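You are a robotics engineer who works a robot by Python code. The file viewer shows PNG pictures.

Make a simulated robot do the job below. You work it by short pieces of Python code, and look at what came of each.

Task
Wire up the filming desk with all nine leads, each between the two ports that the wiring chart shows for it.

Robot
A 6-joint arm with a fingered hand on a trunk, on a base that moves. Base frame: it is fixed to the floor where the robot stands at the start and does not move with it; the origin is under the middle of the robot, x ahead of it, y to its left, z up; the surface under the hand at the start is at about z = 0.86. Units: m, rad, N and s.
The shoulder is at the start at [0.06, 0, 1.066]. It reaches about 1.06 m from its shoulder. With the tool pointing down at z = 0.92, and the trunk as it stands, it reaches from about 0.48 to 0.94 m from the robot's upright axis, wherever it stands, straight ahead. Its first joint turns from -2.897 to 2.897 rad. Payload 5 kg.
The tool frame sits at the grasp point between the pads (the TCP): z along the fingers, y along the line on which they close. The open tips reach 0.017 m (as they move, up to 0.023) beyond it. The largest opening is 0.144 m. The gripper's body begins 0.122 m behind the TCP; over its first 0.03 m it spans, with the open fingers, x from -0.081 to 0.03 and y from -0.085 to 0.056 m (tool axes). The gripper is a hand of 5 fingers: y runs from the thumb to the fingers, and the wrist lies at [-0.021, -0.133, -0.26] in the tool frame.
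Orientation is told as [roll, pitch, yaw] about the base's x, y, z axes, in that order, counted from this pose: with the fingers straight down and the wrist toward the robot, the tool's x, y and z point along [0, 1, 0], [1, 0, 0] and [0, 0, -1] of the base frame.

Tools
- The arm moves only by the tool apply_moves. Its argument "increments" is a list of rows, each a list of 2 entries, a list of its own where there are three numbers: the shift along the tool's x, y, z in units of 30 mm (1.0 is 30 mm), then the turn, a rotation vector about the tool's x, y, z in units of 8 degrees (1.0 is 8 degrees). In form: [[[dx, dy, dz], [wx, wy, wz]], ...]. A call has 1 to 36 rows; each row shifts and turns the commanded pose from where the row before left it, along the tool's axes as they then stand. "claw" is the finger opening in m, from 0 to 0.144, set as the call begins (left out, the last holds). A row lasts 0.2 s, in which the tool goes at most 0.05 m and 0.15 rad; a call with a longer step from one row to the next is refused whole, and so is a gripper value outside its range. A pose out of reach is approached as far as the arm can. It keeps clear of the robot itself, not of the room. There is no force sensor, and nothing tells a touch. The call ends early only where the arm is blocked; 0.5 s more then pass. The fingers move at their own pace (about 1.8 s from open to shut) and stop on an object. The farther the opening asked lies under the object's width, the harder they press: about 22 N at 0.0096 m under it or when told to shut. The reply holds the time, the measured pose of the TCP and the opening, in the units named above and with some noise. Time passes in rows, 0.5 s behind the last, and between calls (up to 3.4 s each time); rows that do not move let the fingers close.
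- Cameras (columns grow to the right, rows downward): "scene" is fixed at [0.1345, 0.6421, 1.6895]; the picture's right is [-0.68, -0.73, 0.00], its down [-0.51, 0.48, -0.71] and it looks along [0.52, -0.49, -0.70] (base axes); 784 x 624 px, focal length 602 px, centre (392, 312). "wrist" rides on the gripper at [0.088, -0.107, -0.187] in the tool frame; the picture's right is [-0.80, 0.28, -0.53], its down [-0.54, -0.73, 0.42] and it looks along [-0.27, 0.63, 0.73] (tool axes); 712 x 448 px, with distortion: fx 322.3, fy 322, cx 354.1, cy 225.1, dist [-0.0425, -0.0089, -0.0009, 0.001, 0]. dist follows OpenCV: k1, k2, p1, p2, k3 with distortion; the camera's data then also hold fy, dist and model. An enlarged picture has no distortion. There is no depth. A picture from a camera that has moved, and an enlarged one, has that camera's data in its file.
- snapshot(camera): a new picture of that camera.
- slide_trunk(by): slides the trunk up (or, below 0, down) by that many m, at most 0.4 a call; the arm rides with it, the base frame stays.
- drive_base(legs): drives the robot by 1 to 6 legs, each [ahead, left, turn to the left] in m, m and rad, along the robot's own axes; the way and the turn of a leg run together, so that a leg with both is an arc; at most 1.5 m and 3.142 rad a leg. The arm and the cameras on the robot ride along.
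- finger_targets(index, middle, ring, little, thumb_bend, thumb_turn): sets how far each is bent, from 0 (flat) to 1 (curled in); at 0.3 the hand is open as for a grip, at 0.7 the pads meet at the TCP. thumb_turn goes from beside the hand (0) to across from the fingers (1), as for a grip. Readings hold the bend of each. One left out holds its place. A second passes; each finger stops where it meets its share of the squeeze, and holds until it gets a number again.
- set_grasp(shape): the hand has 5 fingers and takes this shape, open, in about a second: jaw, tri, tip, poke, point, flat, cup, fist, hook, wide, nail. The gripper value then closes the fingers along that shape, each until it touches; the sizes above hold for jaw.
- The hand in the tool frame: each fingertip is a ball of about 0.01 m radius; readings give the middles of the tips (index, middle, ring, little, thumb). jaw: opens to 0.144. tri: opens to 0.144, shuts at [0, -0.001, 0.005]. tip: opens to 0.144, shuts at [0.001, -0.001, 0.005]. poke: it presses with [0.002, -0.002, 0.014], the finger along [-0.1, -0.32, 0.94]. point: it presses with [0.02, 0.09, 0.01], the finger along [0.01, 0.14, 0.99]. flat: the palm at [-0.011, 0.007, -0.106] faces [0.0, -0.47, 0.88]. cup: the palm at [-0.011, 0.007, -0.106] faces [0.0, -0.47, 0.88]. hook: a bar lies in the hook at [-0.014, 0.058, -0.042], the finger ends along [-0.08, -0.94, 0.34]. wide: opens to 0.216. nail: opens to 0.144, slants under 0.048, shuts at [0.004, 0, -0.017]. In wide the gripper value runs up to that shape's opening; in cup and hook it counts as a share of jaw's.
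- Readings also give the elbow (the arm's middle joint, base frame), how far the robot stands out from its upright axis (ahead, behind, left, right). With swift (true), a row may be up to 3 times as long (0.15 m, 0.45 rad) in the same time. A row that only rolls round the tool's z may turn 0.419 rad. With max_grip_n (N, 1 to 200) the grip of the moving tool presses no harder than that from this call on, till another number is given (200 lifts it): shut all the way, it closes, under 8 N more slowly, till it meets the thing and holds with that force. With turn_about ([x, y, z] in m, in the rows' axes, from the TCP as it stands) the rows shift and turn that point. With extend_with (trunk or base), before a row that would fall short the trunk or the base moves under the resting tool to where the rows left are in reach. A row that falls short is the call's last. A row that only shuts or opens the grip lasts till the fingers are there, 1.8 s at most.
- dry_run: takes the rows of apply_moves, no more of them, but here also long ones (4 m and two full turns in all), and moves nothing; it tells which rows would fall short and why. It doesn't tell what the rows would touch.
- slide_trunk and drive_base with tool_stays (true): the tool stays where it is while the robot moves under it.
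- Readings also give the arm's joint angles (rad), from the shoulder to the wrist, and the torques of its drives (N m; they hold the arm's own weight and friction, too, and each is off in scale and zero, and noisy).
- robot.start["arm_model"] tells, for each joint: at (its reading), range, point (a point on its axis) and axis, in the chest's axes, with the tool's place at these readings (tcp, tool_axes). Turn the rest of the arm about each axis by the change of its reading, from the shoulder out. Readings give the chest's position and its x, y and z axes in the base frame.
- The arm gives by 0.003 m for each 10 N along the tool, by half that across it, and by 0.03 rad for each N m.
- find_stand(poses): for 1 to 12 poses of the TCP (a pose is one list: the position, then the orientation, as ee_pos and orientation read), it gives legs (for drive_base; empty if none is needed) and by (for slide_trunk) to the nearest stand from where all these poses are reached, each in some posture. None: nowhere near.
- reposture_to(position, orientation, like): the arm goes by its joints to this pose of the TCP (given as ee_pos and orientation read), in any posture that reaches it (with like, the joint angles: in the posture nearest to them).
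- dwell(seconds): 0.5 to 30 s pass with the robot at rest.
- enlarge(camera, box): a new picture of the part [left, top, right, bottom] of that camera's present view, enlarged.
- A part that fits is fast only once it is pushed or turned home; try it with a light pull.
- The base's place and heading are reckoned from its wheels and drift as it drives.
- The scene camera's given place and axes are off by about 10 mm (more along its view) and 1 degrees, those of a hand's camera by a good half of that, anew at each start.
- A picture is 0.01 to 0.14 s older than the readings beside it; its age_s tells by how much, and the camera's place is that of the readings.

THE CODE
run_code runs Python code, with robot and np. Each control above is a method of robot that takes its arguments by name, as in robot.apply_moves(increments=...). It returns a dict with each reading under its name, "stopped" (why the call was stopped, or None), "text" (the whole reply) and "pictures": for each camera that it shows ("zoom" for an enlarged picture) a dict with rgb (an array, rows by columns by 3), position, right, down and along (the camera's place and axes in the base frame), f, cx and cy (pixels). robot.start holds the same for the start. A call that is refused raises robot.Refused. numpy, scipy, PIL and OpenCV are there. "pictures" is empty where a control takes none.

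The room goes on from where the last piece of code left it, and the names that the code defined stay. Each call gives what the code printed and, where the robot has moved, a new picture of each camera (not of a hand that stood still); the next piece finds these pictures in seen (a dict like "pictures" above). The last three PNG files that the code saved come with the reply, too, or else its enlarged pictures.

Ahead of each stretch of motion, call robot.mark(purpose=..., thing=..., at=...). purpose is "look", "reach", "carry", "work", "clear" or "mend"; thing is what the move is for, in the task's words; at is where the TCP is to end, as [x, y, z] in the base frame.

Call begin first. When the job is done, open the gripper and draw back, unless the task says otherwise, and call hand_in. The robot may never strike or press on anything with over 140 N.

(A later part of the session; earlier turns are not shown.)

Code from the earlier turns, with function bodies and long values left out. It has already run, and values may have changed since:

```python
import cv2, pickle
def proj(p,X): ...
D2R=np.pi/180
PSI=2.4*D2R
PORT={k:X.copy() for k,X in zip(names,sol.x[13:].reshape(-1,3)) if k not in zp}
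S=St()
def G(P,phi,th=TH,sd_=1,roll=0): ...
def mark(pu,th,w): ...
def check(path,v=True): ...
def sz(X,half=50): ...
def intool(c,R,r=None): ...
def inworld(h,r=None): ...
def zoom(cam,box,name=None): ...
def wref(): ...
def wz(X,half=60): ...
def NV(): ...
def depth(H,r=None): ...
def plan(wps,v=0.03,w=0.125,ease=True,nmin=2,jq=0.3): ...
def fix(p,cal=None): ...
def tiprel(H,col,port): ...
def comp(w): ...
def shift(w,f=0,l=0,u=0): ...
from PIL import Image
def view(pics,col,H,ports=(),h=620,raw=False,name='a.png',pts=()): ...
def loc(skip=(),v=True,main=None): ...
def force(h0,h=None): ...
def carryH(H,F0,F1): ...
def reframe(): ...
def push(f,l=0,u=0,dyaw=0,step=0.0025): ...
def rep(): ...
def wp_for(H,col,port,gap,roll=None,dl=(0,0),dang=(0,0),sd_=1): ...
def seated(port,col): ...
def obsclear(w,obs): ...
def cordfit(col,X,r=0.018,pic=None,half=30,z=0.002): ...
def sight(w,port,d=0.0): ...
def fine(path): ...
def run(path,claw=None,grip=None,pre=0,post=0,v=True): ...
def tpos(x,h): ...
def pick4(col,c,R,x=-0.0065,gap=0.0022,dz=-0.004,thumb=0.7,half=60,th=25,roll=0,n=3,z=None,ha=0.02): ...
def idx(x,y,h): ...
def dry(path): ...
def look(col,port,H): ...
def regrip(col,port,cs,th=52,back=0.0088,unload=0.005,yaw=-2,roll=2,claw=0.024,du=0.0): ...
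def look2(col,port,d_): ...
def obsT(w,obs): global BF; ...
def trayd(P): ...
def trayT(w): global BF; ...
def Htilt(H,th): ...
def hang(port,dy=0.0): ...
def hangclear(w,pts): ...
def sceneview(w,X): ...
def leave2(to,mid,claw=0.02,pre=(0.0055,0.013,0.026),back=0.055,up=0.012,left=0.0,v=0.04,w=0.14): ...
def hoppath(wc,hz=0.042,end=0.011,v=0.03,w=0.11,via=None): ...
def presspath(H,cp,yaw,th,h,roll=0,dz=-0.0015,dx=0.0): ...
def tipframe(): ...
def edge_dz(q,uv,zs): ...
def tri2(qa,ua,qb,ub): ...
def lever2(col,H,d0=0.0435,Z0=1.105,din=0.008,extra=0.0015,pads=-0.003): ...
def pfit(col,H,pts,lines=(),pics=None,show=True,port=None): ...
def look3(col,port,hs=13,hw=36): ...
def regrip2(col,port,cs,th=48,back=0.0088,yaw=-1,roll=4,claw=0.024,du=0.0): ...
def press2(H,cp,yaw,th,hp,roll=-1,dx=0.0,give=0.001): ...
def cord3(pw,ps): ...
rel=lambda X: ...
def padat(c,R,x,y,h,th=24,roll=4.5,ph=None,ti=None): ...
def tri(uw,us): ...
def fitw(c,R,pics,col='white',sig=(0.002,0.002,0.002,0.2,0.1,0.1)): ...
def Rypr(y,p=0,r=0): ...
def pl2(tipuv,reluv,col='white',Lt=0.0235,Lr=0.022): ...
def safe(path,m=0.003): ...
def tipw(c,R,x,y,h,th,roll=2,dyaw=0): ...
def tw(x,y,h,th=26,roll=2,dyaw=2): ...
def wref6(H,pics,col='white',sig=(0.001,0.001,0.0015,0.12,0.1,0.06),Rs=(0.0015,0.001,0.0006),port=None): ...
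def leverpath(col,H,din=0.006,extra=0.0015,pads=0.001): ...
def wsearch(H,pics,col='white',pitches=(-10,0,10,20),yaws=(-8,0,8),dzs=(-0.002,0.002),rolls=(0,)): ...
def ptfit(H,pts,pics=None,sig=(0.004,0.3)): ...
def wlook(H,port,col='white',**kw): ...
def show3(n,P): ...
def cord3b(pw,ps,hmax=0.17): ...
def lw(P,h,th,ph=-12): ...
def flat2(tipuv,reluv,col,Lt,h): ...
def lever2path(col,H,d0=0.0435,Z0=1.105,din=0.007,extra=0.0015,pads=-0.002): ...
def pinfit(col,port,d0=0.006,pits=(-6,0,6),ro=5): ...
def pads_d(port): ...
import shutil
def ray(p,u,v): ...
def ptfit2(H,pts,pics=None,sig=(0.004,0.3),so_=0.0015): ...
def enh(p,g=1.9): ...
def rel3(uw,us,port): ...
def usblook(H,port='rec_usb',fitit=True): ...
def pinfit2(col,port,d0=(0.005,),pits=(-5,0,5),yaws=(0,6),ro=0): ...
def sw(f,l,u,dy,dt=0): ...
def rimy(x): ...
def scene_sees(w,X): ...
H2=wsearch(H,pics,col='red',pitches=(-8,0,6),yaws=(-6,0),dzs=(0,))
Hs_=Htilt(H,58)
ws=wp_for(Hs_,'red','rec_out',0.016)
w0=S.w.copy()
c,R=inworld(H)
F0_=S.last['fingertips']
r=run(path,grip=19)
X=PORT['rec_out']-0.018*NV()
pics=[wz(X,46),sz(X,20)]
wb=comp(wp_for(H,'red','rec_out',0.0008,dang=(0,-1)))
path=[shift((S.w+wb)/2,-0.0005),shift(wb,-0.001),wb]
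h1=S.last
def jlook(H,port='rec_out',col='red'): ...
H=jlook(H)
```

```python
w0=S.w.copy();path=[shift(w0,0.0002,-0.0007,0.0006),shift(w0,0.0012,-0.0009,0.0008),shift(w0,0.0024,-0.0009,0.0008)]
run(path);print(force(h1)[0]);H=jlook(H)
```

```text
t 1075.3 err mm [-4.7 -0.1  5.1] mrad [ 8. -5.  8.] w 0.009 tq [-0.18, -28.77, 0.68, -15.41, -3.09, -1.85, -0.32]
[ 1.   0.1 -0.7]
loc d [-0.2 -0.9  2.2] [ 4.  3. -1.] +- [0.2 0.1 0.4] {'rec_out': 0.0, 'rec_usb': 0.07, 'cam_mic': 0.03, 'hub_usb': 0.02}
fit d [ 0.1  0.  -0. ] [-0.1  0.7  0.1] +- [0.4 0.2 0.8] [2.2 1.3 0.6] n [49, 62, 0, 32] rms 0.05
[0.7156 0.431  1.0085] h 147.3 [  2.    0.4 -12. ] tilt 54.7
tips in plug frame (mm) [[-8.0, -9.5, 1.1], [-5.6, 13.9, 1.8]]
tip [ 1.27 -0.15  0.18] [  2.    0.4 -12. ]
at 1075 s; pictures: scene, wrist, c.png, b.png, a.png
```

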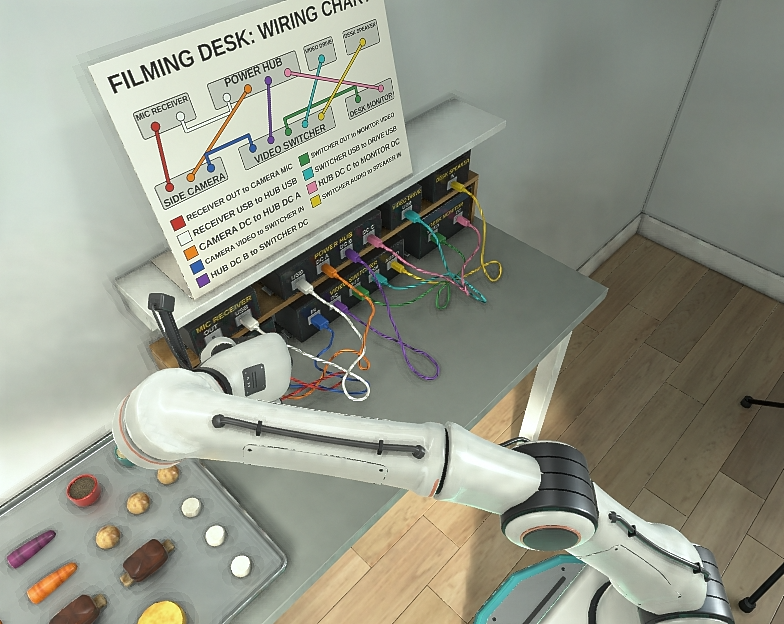

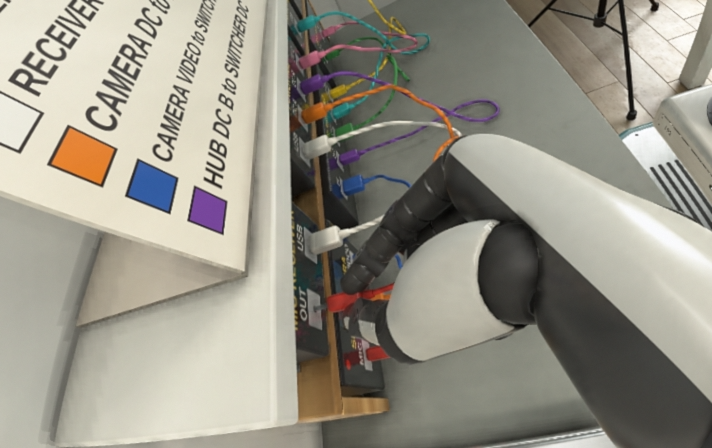

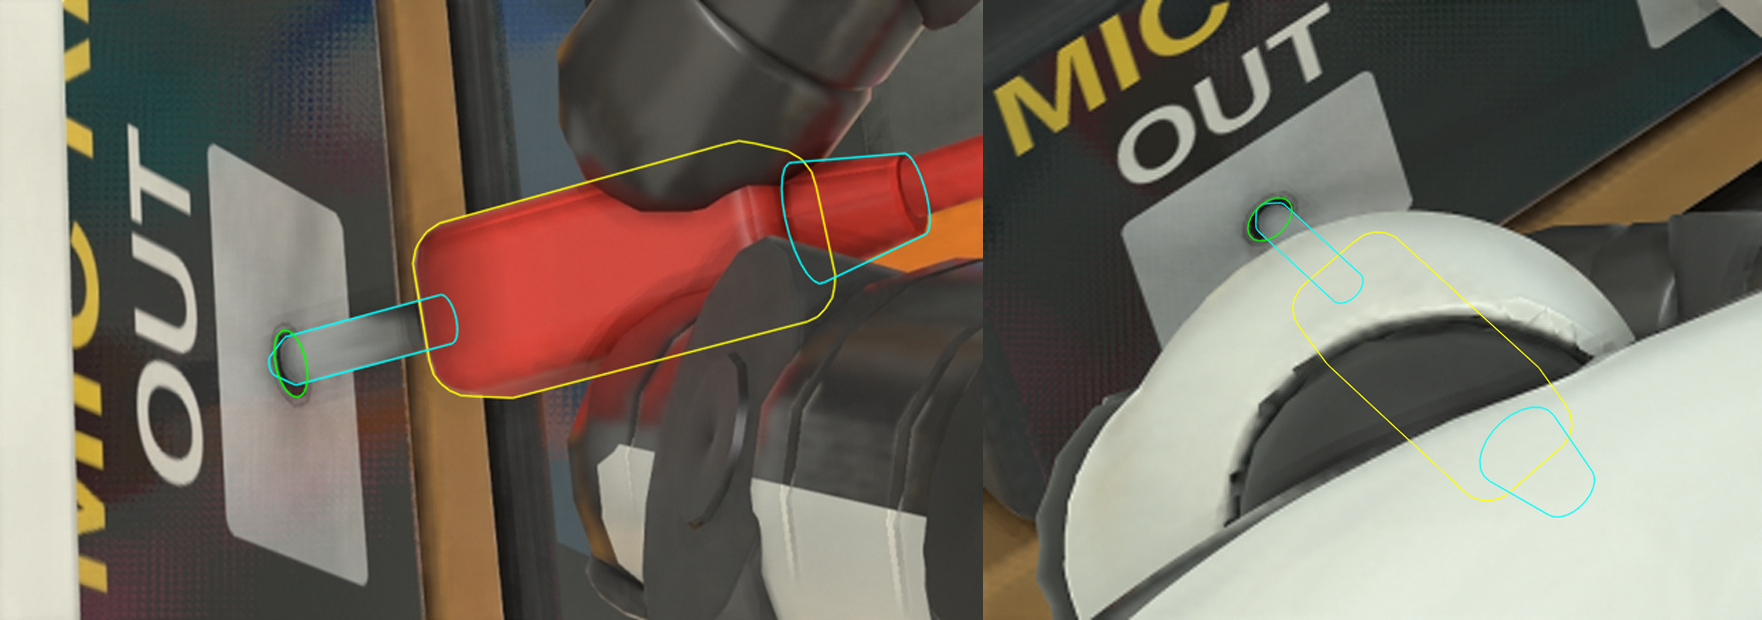

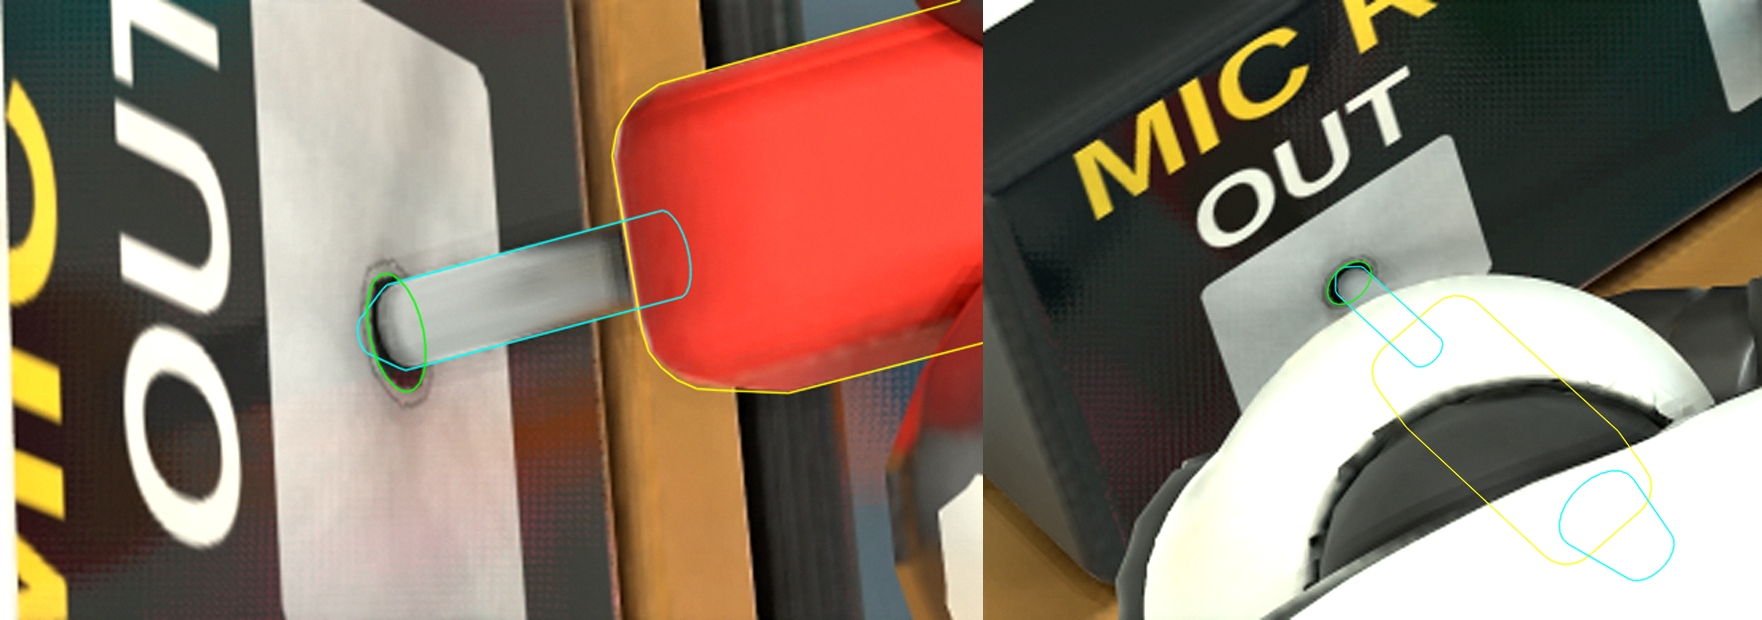

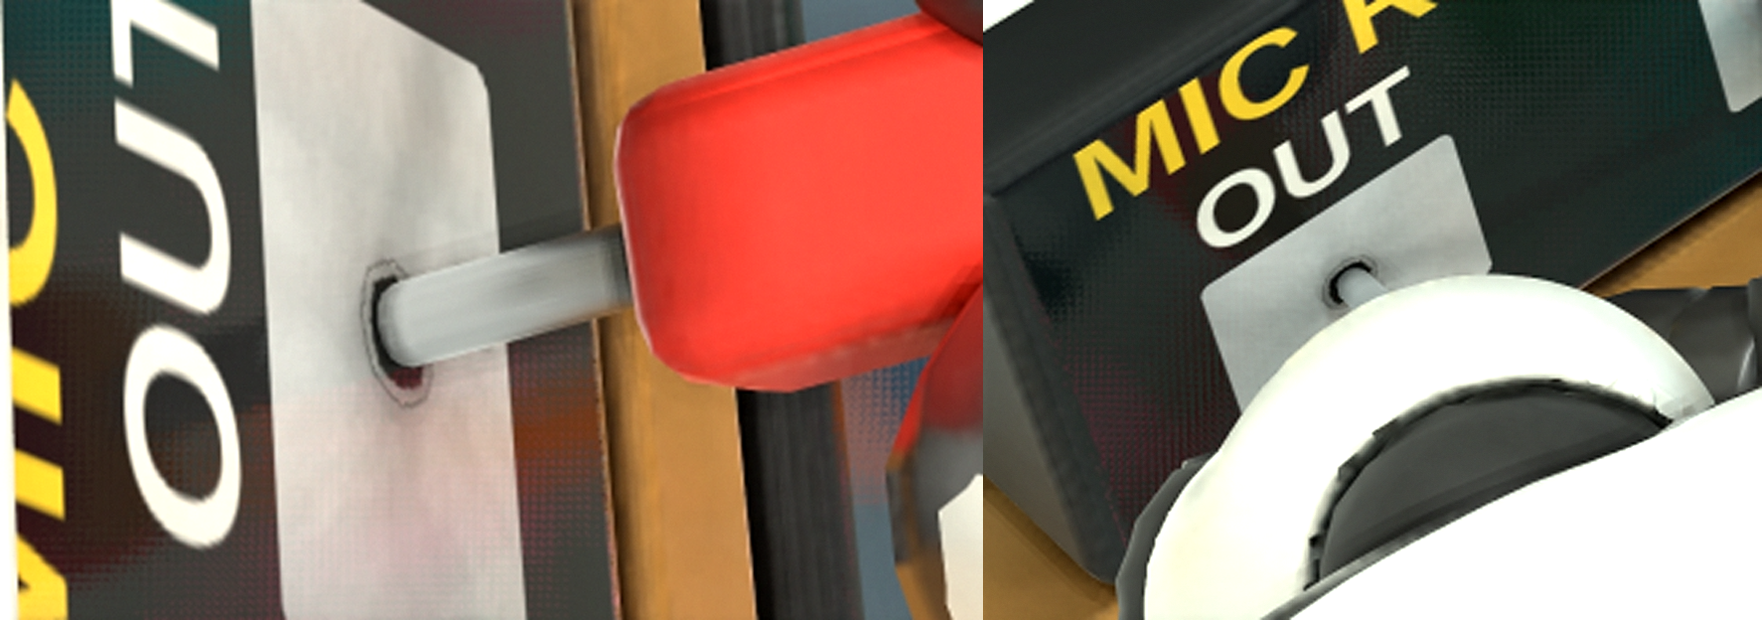

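```python
push(0.007,0.0004,0,step=0.0018);rep();H=pinfit2('red','rec_out',d0=(0.005,0.008),pits=(-4,0,4),yaws=(0,4),ro=-12)
```

```text
t 1076.5 err mm [-4.6  0.8  6.6] mrad [ 9. -4.  9.] w 0.0091 tq [1.15, -28.69, 1.21, -15.8, -3.46, -2.53, -0.27]
force F,L,U [ 4.6 -0.2 -0.3] [ 0.3 -0.8  0.1  0.2  0.1 -0.  -0.1]
1076.5 [0.0014, 0.0111, 0.0025] [-0.0099, -0.0118, 0.0041] [0.71, 1.0, 1.0, 1.0, 0.7, 1.0] F [ 0.8 -0.2  1.6] h [148.4 145.4] dist 25.6 0.0091
0.70 [8.3  0.25 0.62] [  3.8  -4.4 -11.8] tips in plug frame (mm) [[-8.7, -10.8, 2.1], [-5.1, 14.4, 4.1]]
0.65 [8.17 0.1  0.45] [  3.1  -3.1 -11.8] tips in plug frame (mm) [[-8.5, -11.0, 1.4], [-5.2, 14.3, 3.5]]
0.64 [8.05 0.11 0.29] [  3.   -2.2 -11.9] tips in plug frame (mm) [[-8.4, -11.0, 0.9], [-5.1, 14.2, 3.1]]
at 1077 s; pictures: scene, wrist, a.png
```

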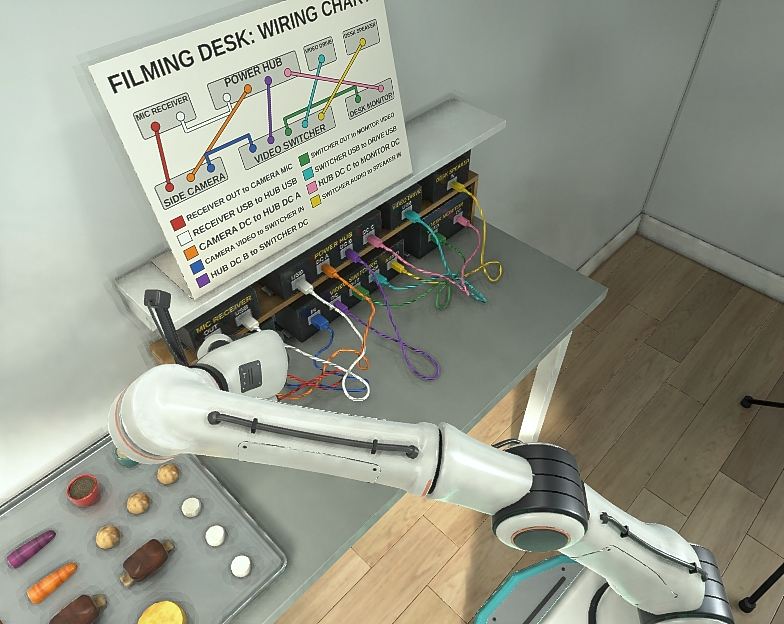

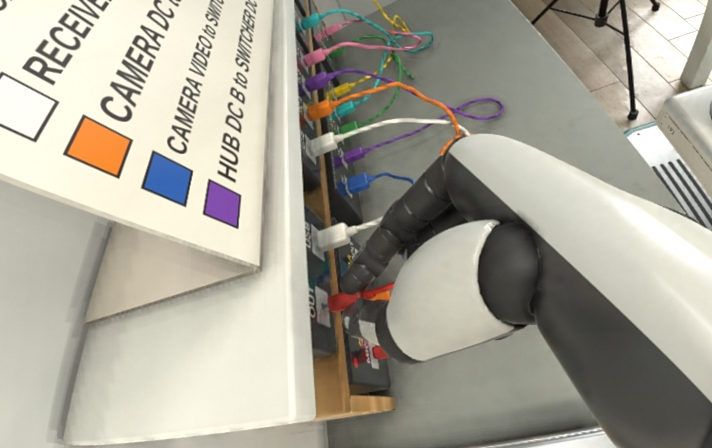

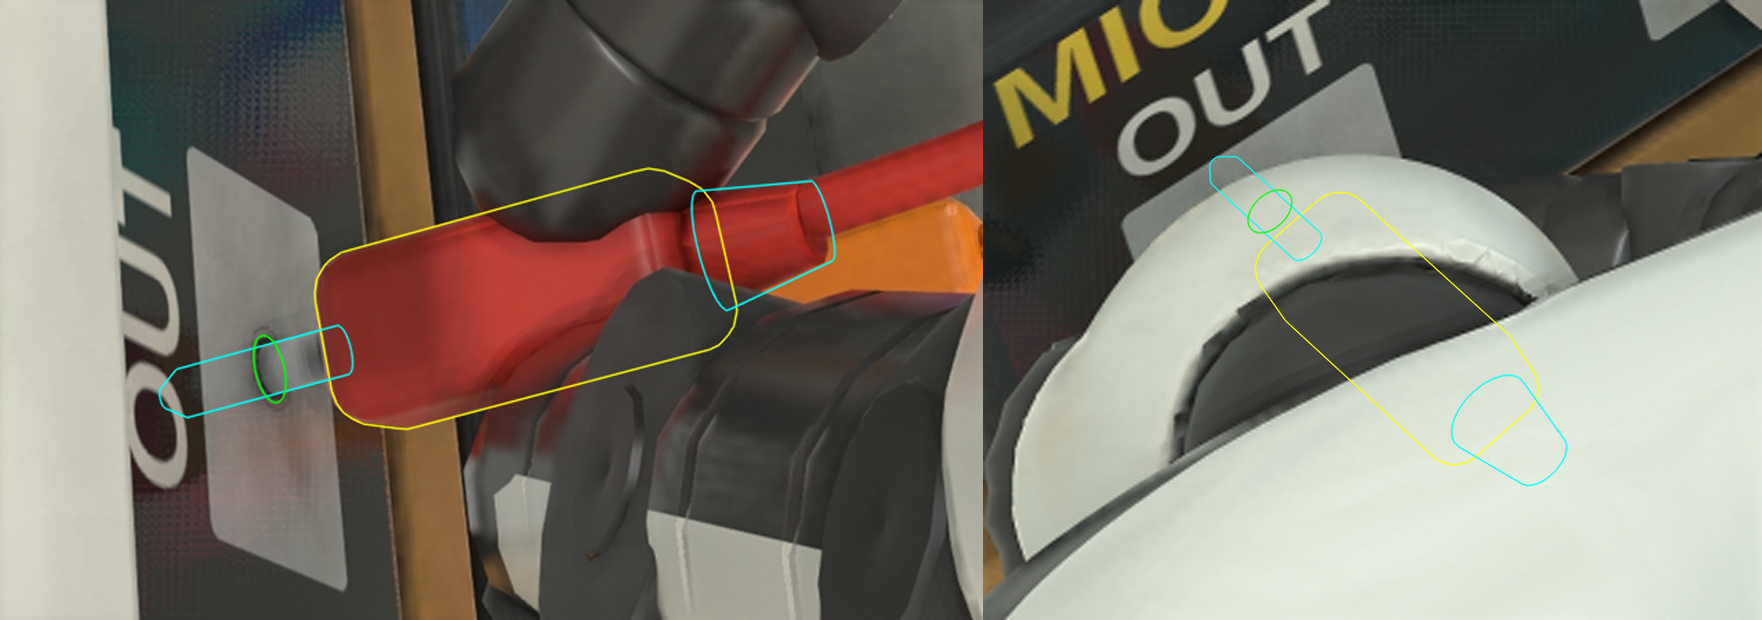

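```python
check([shift(S.w,0.009),shift(S.w,0.012)]);assert dry([shift(S.w,0.006),shift(S.w,0.012)])
push(0.0085,0.0004,0,step=0.0022);rep();H=pinfit2('red','rec_out',d0=(0.011,0.014),pits=(-3,2),yaws=(0,4),ro=-12)
```

```text
rows 2 clear rack/shelf/chart/table [-0.004  0.014  0.036  0.116] [(1, 1), (1, 7), (1, 7), (0, 13)] lim 0.54 q6 2.23 dq 0.11 err 0.0000 [-0.73  0.74  0.57 -1.72  2.24  2.03]
dry: every row is in reach
t 1077.7 err mm [-10.4   1.1   7.6] mrad [11. -0.  7.] w 0.0093 tq [1.82, -28.08, 1.21, -16.32, -3.91, -4.35, -0.34]
force F,L,U [13.6  2.4  0.8] [ 0.4 -1.2  0.1  0.5  0.  -0.1 -0.2]
1077.7 [0.0014, 0.0111, 0.0025] [-0.011, -0.0106, 0.0032] [0.71, 1.0, 1.0, 1.0, 0.7, 1.0] F [9.9 2.5 2.6] h [149.4 145.8] dist 25.0 0.0093
0.65 [10.32  0.12  0.88] [  2.8  -5.  -11.8] tips in plug frame (mm) [[-7.1, -10.4, 3.6], [-5.7, 14.6, 5.0]]
0.64 [10.22  0.03  0.64] [  2.2  -3.7 -11.8] tips in plug frame (mm) [[-7.0, -10.5, 2.9], [-5.8, 14.4, 4.5]]
0.59 [10.1  -0.04  0.41] [  1.8  -2.3 -11.9] tips in plug frame (mm) [[-6.9, -10.5, 2.3], [-5.8, 14.4, 3.9]]
at 1078 s; pictures: scene, wrist, a.png
```

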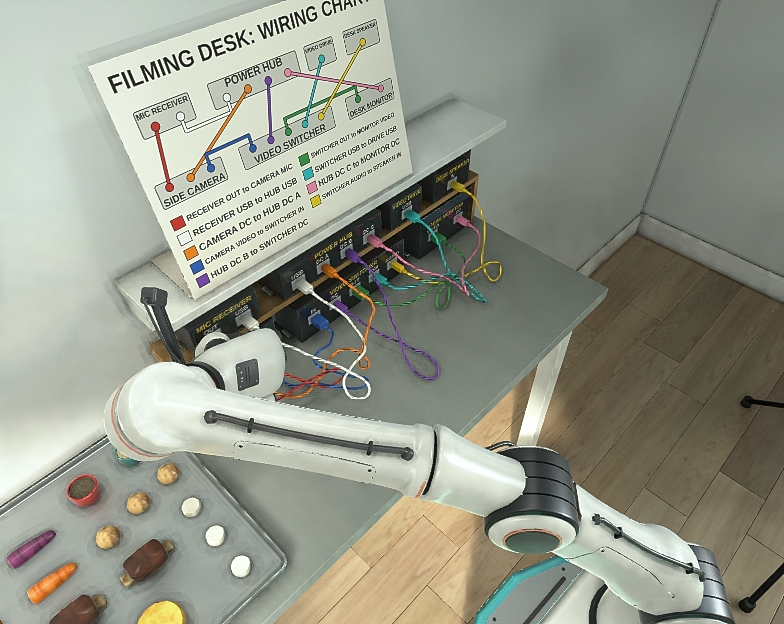

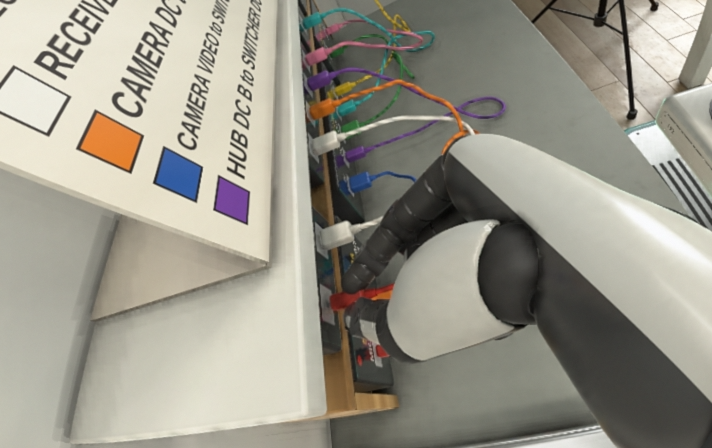

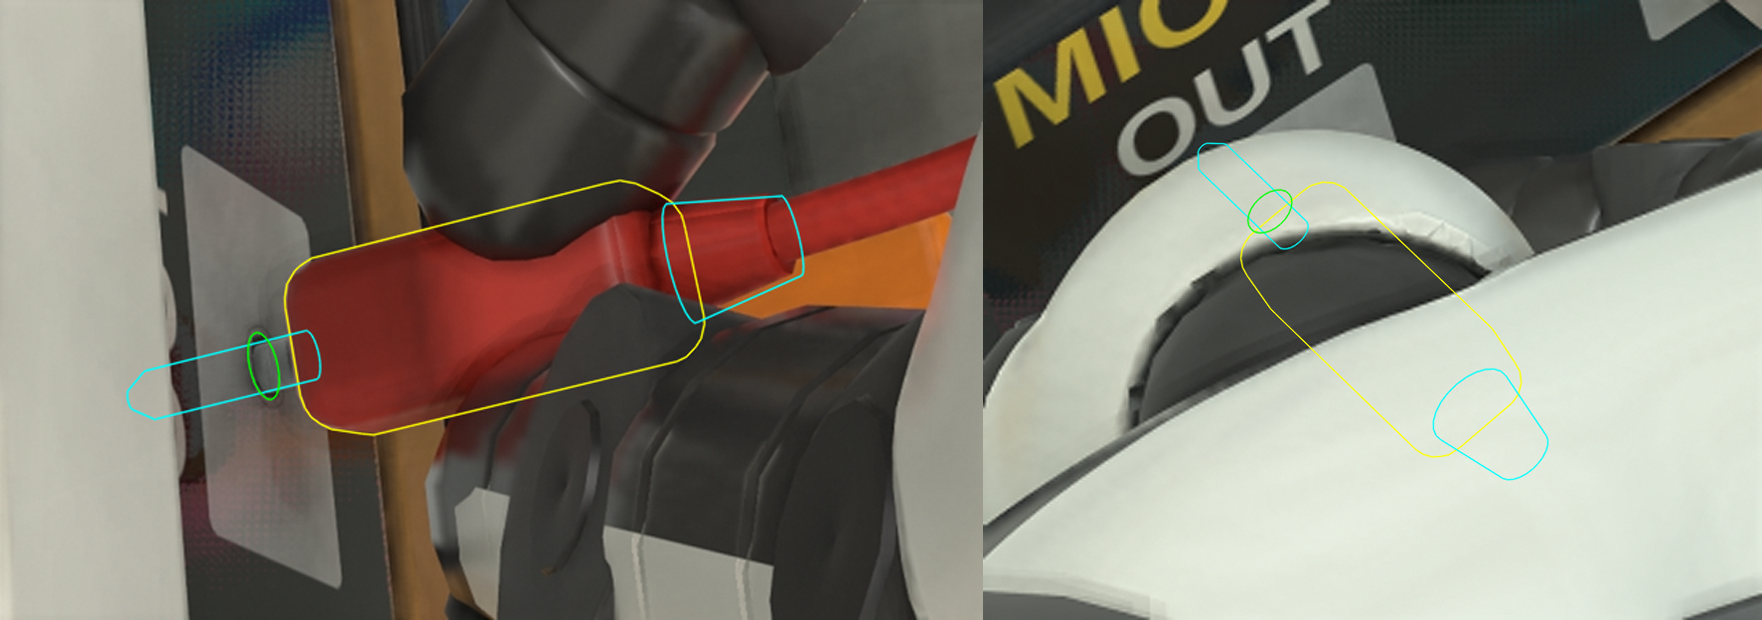

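```python
push(0.004,-0.0004,-0.0016,step=0.0014);rep();H=pinfit2('red','rec_out',d0=(0.011,0.014),pits=(-3,2),yaws=(0,),ro=-12)
```

```text
t 1078.6 err mm [-9.9  0.7  8.4] mrad [10. -6.  4.] w 0.0098 tq [2.14, -27.44, 0.42, -15.46, -3.62, -4.2, -0.22]
force F,L,U [13.9  2.  -0.5] [ 0.3 -1.5 -0.7  0.7  0.1 -0.1 -0.1]
1078.6 [0.0014, 0.0111, 0.0025] [-0.011, -0.0106, 0.0032] [0.71, 1.0, 1.0, 1.0, 0.7, 1.0] F [10.2  2.1  1.3] h [148.6 145. ] dist 25.0 0.0098
0.42 [13.49 -1.07  1.17] [ -4.6  -5.8 -11.5] tips in plug frame (mm) [[-4.9, -12.4, 1.4], [-6.7, 12.5, 3.0]]
0.40 [13.28 -1.29  0.15] [ -5.8  -1.6 -12.1] tips in plug frame (mm) [[-4.6, -12.5, -0.2], [-6.7, 12.3, 1.5]]
0.33 [14.04 -1.19  2.03] [ -4.1  -8.8 -11.2] tips in plug frame (mm) [[-5.4, -12.2, 2.5], [-7.2, 12.7, 4.0]]
at 1079 s; pictures: scene, wrist, a.png
```

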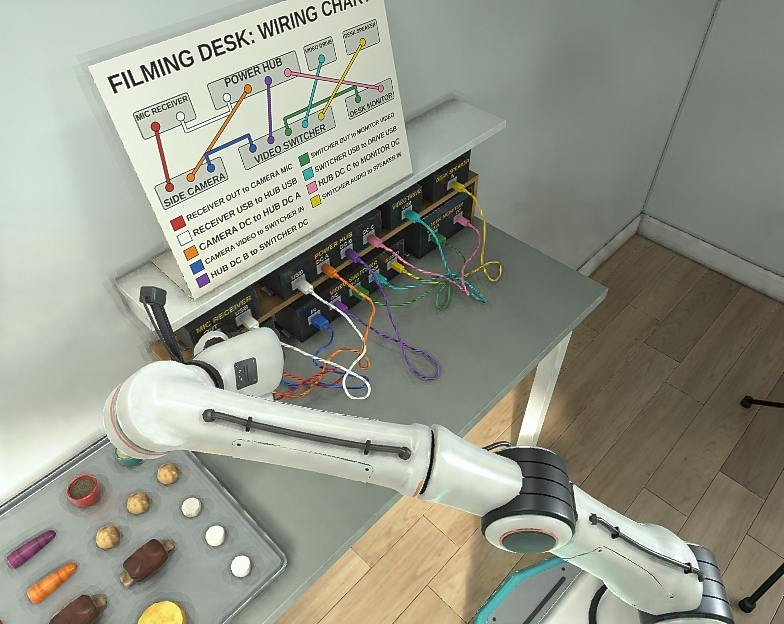

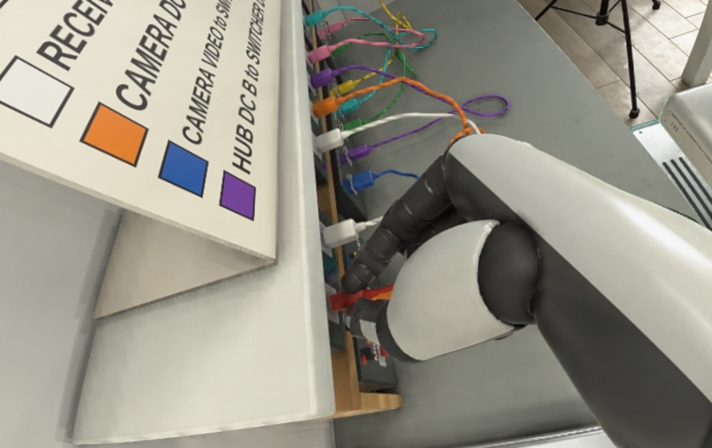

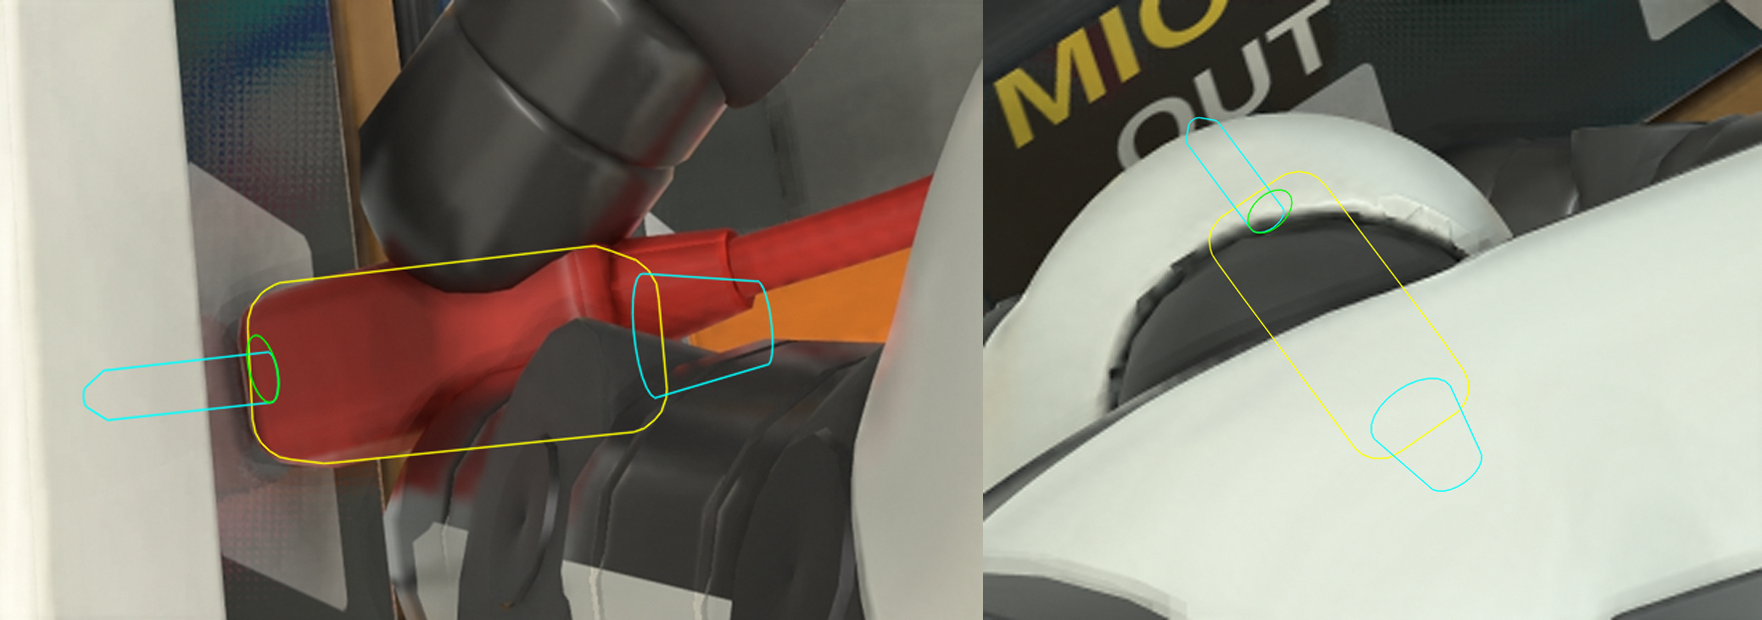

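```python
def shot(name):
    p=zoom('wrist',[305,262,405,325]);Image.fromarray(enh(p,1.7)['rgb']).save(name);return p
pA=shot('b.png')
push(0.0018,0,-0.0003,step=0.001);pB=shot('b.png')
mark('work','red lead, light test pull',shift(S.w,-0.0125))
push(-0.0125,0,0.0008,step=0.0032);rep();pC=shot('b.png')
Image.fromarray(np.hstack([cv2.resize(enh(p,1.7)['rgb'],(640,403)) for p in(pA,pB,pC)])).save('b.png')
loc(main='rec_out');Hs=intool(PORT['rec_out']-0.014*NV(),Rypr(PSI/D2R,0,-12));depth(Hs);X=PORT['rec_out']-0.014*NV();view([wz(X,42)],'red',Hs,['rec_out'])
```

```text
t 1079.5 err mm [-9.9  1.   8.7] mrad [11. -4.  6.] w 0.0097 tq [4.19, -26.31, 0.83, -15.23, -3.56, -3.48, -0.32]
force F,L,U [12.4 -1.2 -2.6] [ 0.6 -1.1 -0.3 -0.1  0.1 -0.1 -0.2]
t 1080.6 err mm [-0.8  0.4  3.5] mrad [ 7. -6. 11.] w 0.0089 tq [0.23, -30.48, 0.49, -14.91, -2.9, -0.13, -0.24]
force F,L,U [-7.7 -3.7 -1.1] [ 0.2 -0.6 -0.6  0.2  0.1 -0.   0. ]
1080.6 [0.0028, 0.0111, 0.0035] [-0.0085, -0.0101, 0.0027] [0.7, 1.0, 1.0, 1.0, 0.7, 1.0] F [-11.4  -3.6   0.8] h [144.7 142.6] dist 24.0 0.0089
loc d [ 1.1 -0.8  3. ] [ 0. -1. -4.] +- [0.6 0.4 1.3] {'rec_out': 0.01, 'rec_usb': 0.06, 'hub_usb': 0.01}
tips in plug frame (mm) [[-5.9, -11.0, -1.5], [-5.3, 12.8, 1.4]]
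at 1081 s; pictures: scene, wrist, b.png, a.png
```

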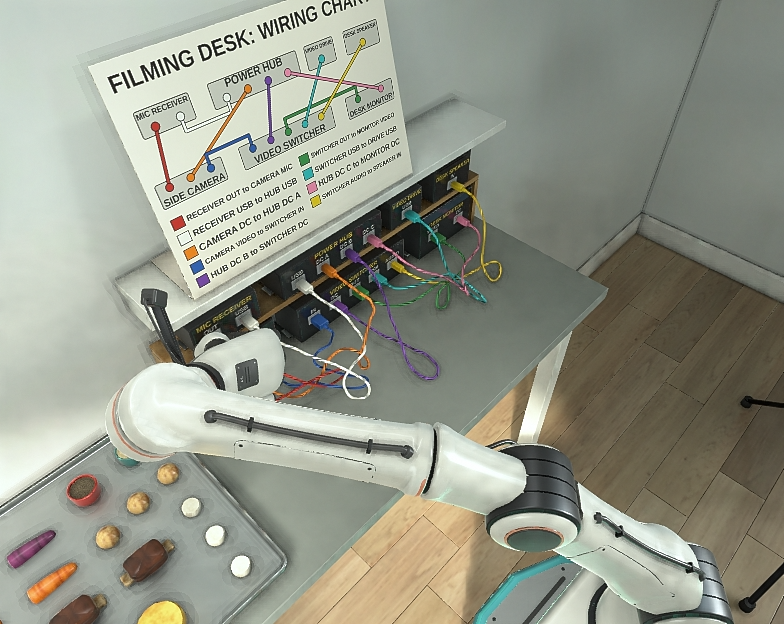

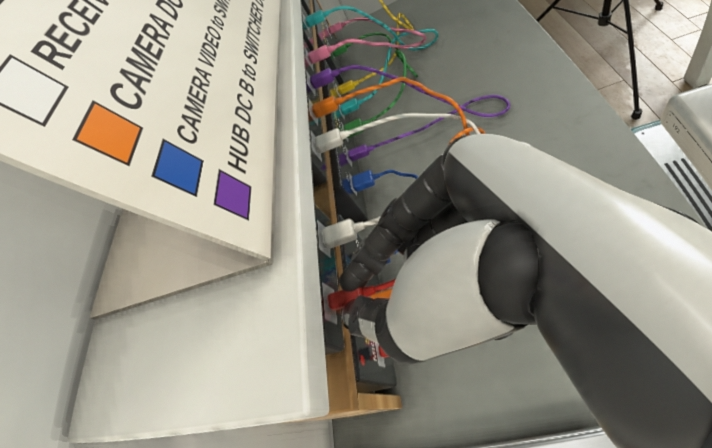

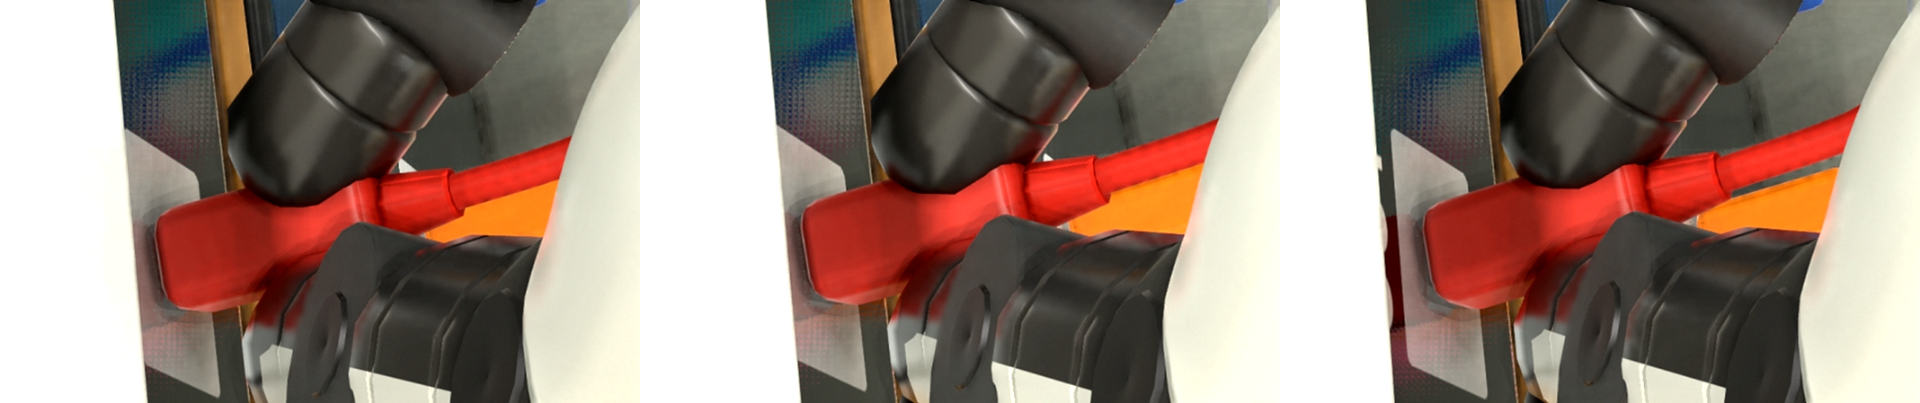

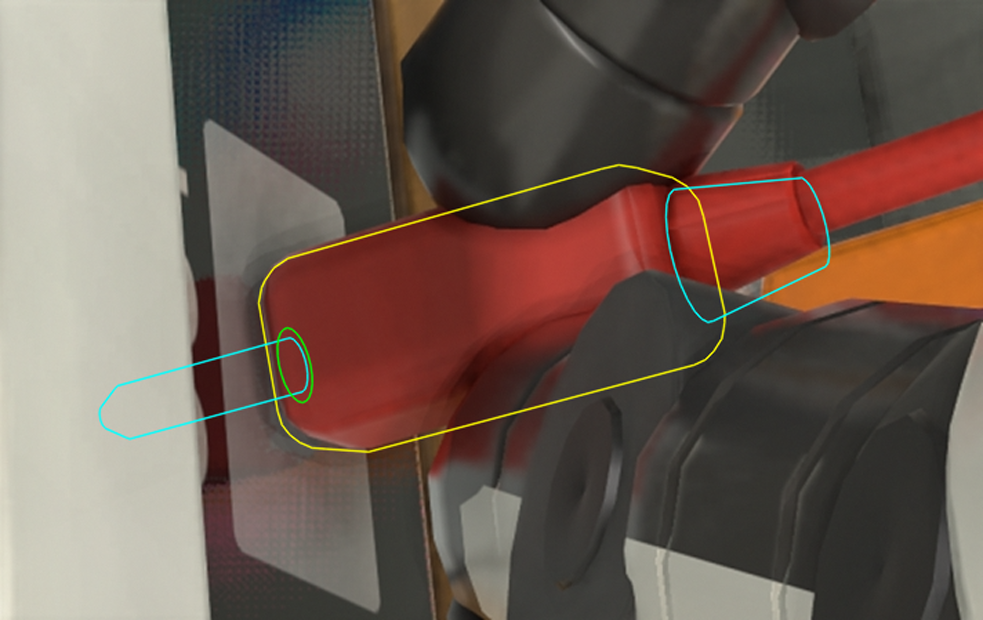

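```python
mark('work','red lead, plug in RECEIVER OUT',shift(S.w,0.007))
push(0.007,step=0.0035)
w0=S.w.copy();to=G([0.50,0.43,1.07],10,45,1,-4)
path=leave2(to,[G([0.60,0.445,1.045],-2,52,1,-9)],pre=(0.003,0.005,0.012,0.026),back=0.06,up=0.016,left=0.004)
safe(path[3:],0.002);assert dry(path)
for a in path: print(a.round(3))
mark('clear','red lead',to)
r=run(path[:8],claw=0.024);rest=path[8:]
```

```text
t 1081.2 err mm [-6.9  1.2  7. ] mrad [ 9. -3. 11.] w 0.0089 tq [1.7, -29.91, 0.94, -16.05, -3.72, -2.32, -0.26]
force F,L,U [ 2.8 -1.5  0.5] [ 0.4 -0.9 -0.2  0.2  0.1 -0.1 -0.1]
rows 9 clear rack/shelf/chart/table [0.025 0.032 0.058 0.116] [(0, 1), (0, 6), (0, 6), (0, 13)] lim 0.59 q6 2.20 dq 0.13 err 0.0000 [-0.93  0.04  1.25 -1.49  2.27  1.97]
dry: every row is in reach
[  0.726   0.435   1.002  -7.51   56.205   1.    -12.825]
[  0.724   0.435   1.002  -7.51   56.205   1.    -12.825]
[  0.717   0.435   1.002  -7.51   56.205   1.    -12.825]
[  0.703   0.434   1.002  -7.51   56.205   1.    -12.825]
[  0.687   0.435   1.009  -7.51   56.205   1.    -12.825]
[  0.657   0.437   1.022  -7.227  55.976   1.    -12.605]
[  0.626   0.443   1.035  -4.711  53.994   1.    -10.75 ]
[ 0.594  0.445  1.047 -1.435 51.617  1.    -8.691]
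[ 0.562  0.443  1.056  2.039 49.432  1.    -7.012]
[ 0.529  0.438  1.064  6.042 47.137  1.    -5.392]
[ 0.508  0.432  1.069  8.872 45.599  1.    -4.38 ]
[ 0.5   0.43  1.07 10.   45.    1.   -4.  ]
t 1083.3 err mm [-3.4 -2.3  4.8] mrad [14. -6.  7.] w 0.0241 tq [0.23, -22.07, 1.04, -15.98, -2.83, -1.45, -0.34]
at 1083 s; pictures: scene, wrist
```

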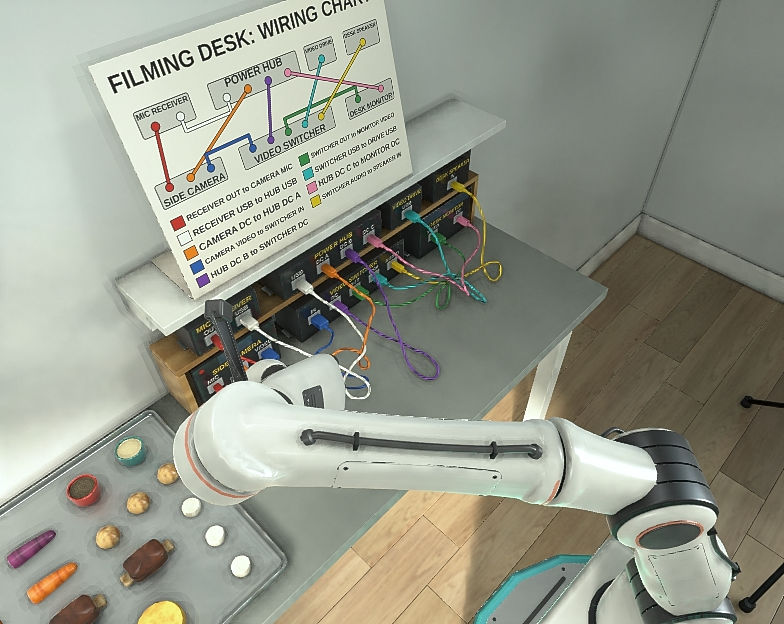

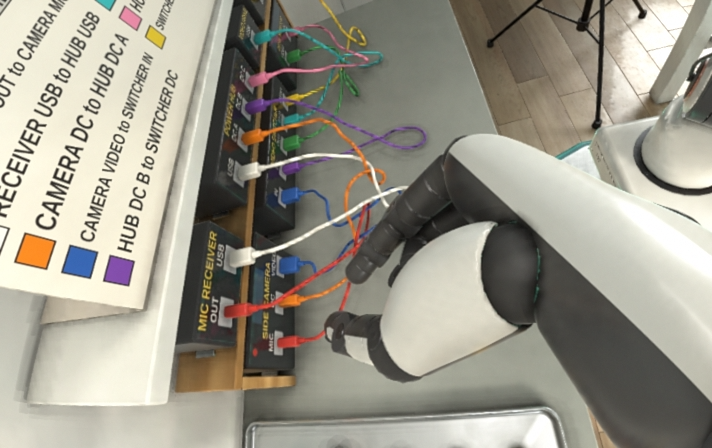

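```python
WHO={'cam_mic':'red','cam_dc':'orange','cam_vid':'blue','sw_in':'blue','sw_dc':'purple','sw_out':'green','sw_usb':'teal','sw_aud':'yellow','mon_vid':'green','mon_dc':'pink','rec_out':'red','rec_usb':'white','hub_usb':'white','hub_a':'orange','hub_b':'purple','hub_c':'pink','drv_usb':'teal','spk_in':'yellow'}
loc();tiles=[];q0=fix(wref())
for k in WHO:
    X=PORT[k]-0.012*NV();u=proj(q0,X);d=(X-q0['position'])@q0['along']
    if not(15<u[0]<697 and 12<u[1]<433): print('out',k);continue
    p=wz(X,max(16,int(322*0.036/d)));im=cv2.resize(enh(p,1.35)['rgb'],(480,302),interpolation=cv2.INTER_AREA);cv2.putText(im,k,(5,22),0,0.7,(0,255,255),2);tiles.append(im)
while len(tiles)%4: tiles.append(np.zeros_like(tiles[0]))
rows_=[np.hstack(tiles[i:i+4]) for i in range(0,len(tiles),4)]
Image.fromarray(np.vstack(rows_[:2])).save('a.png');Image.fromarray(np.vstack(rows_[2:])).save('b.png')
```

```text
loc d [0.2 0.1 0.2] [ 0. -1.  0.] +- [1.5 1.1 1.6] {'rec_out': 0.0}
out spk_in
at 1083 s; pictures: a.png, b.png
```

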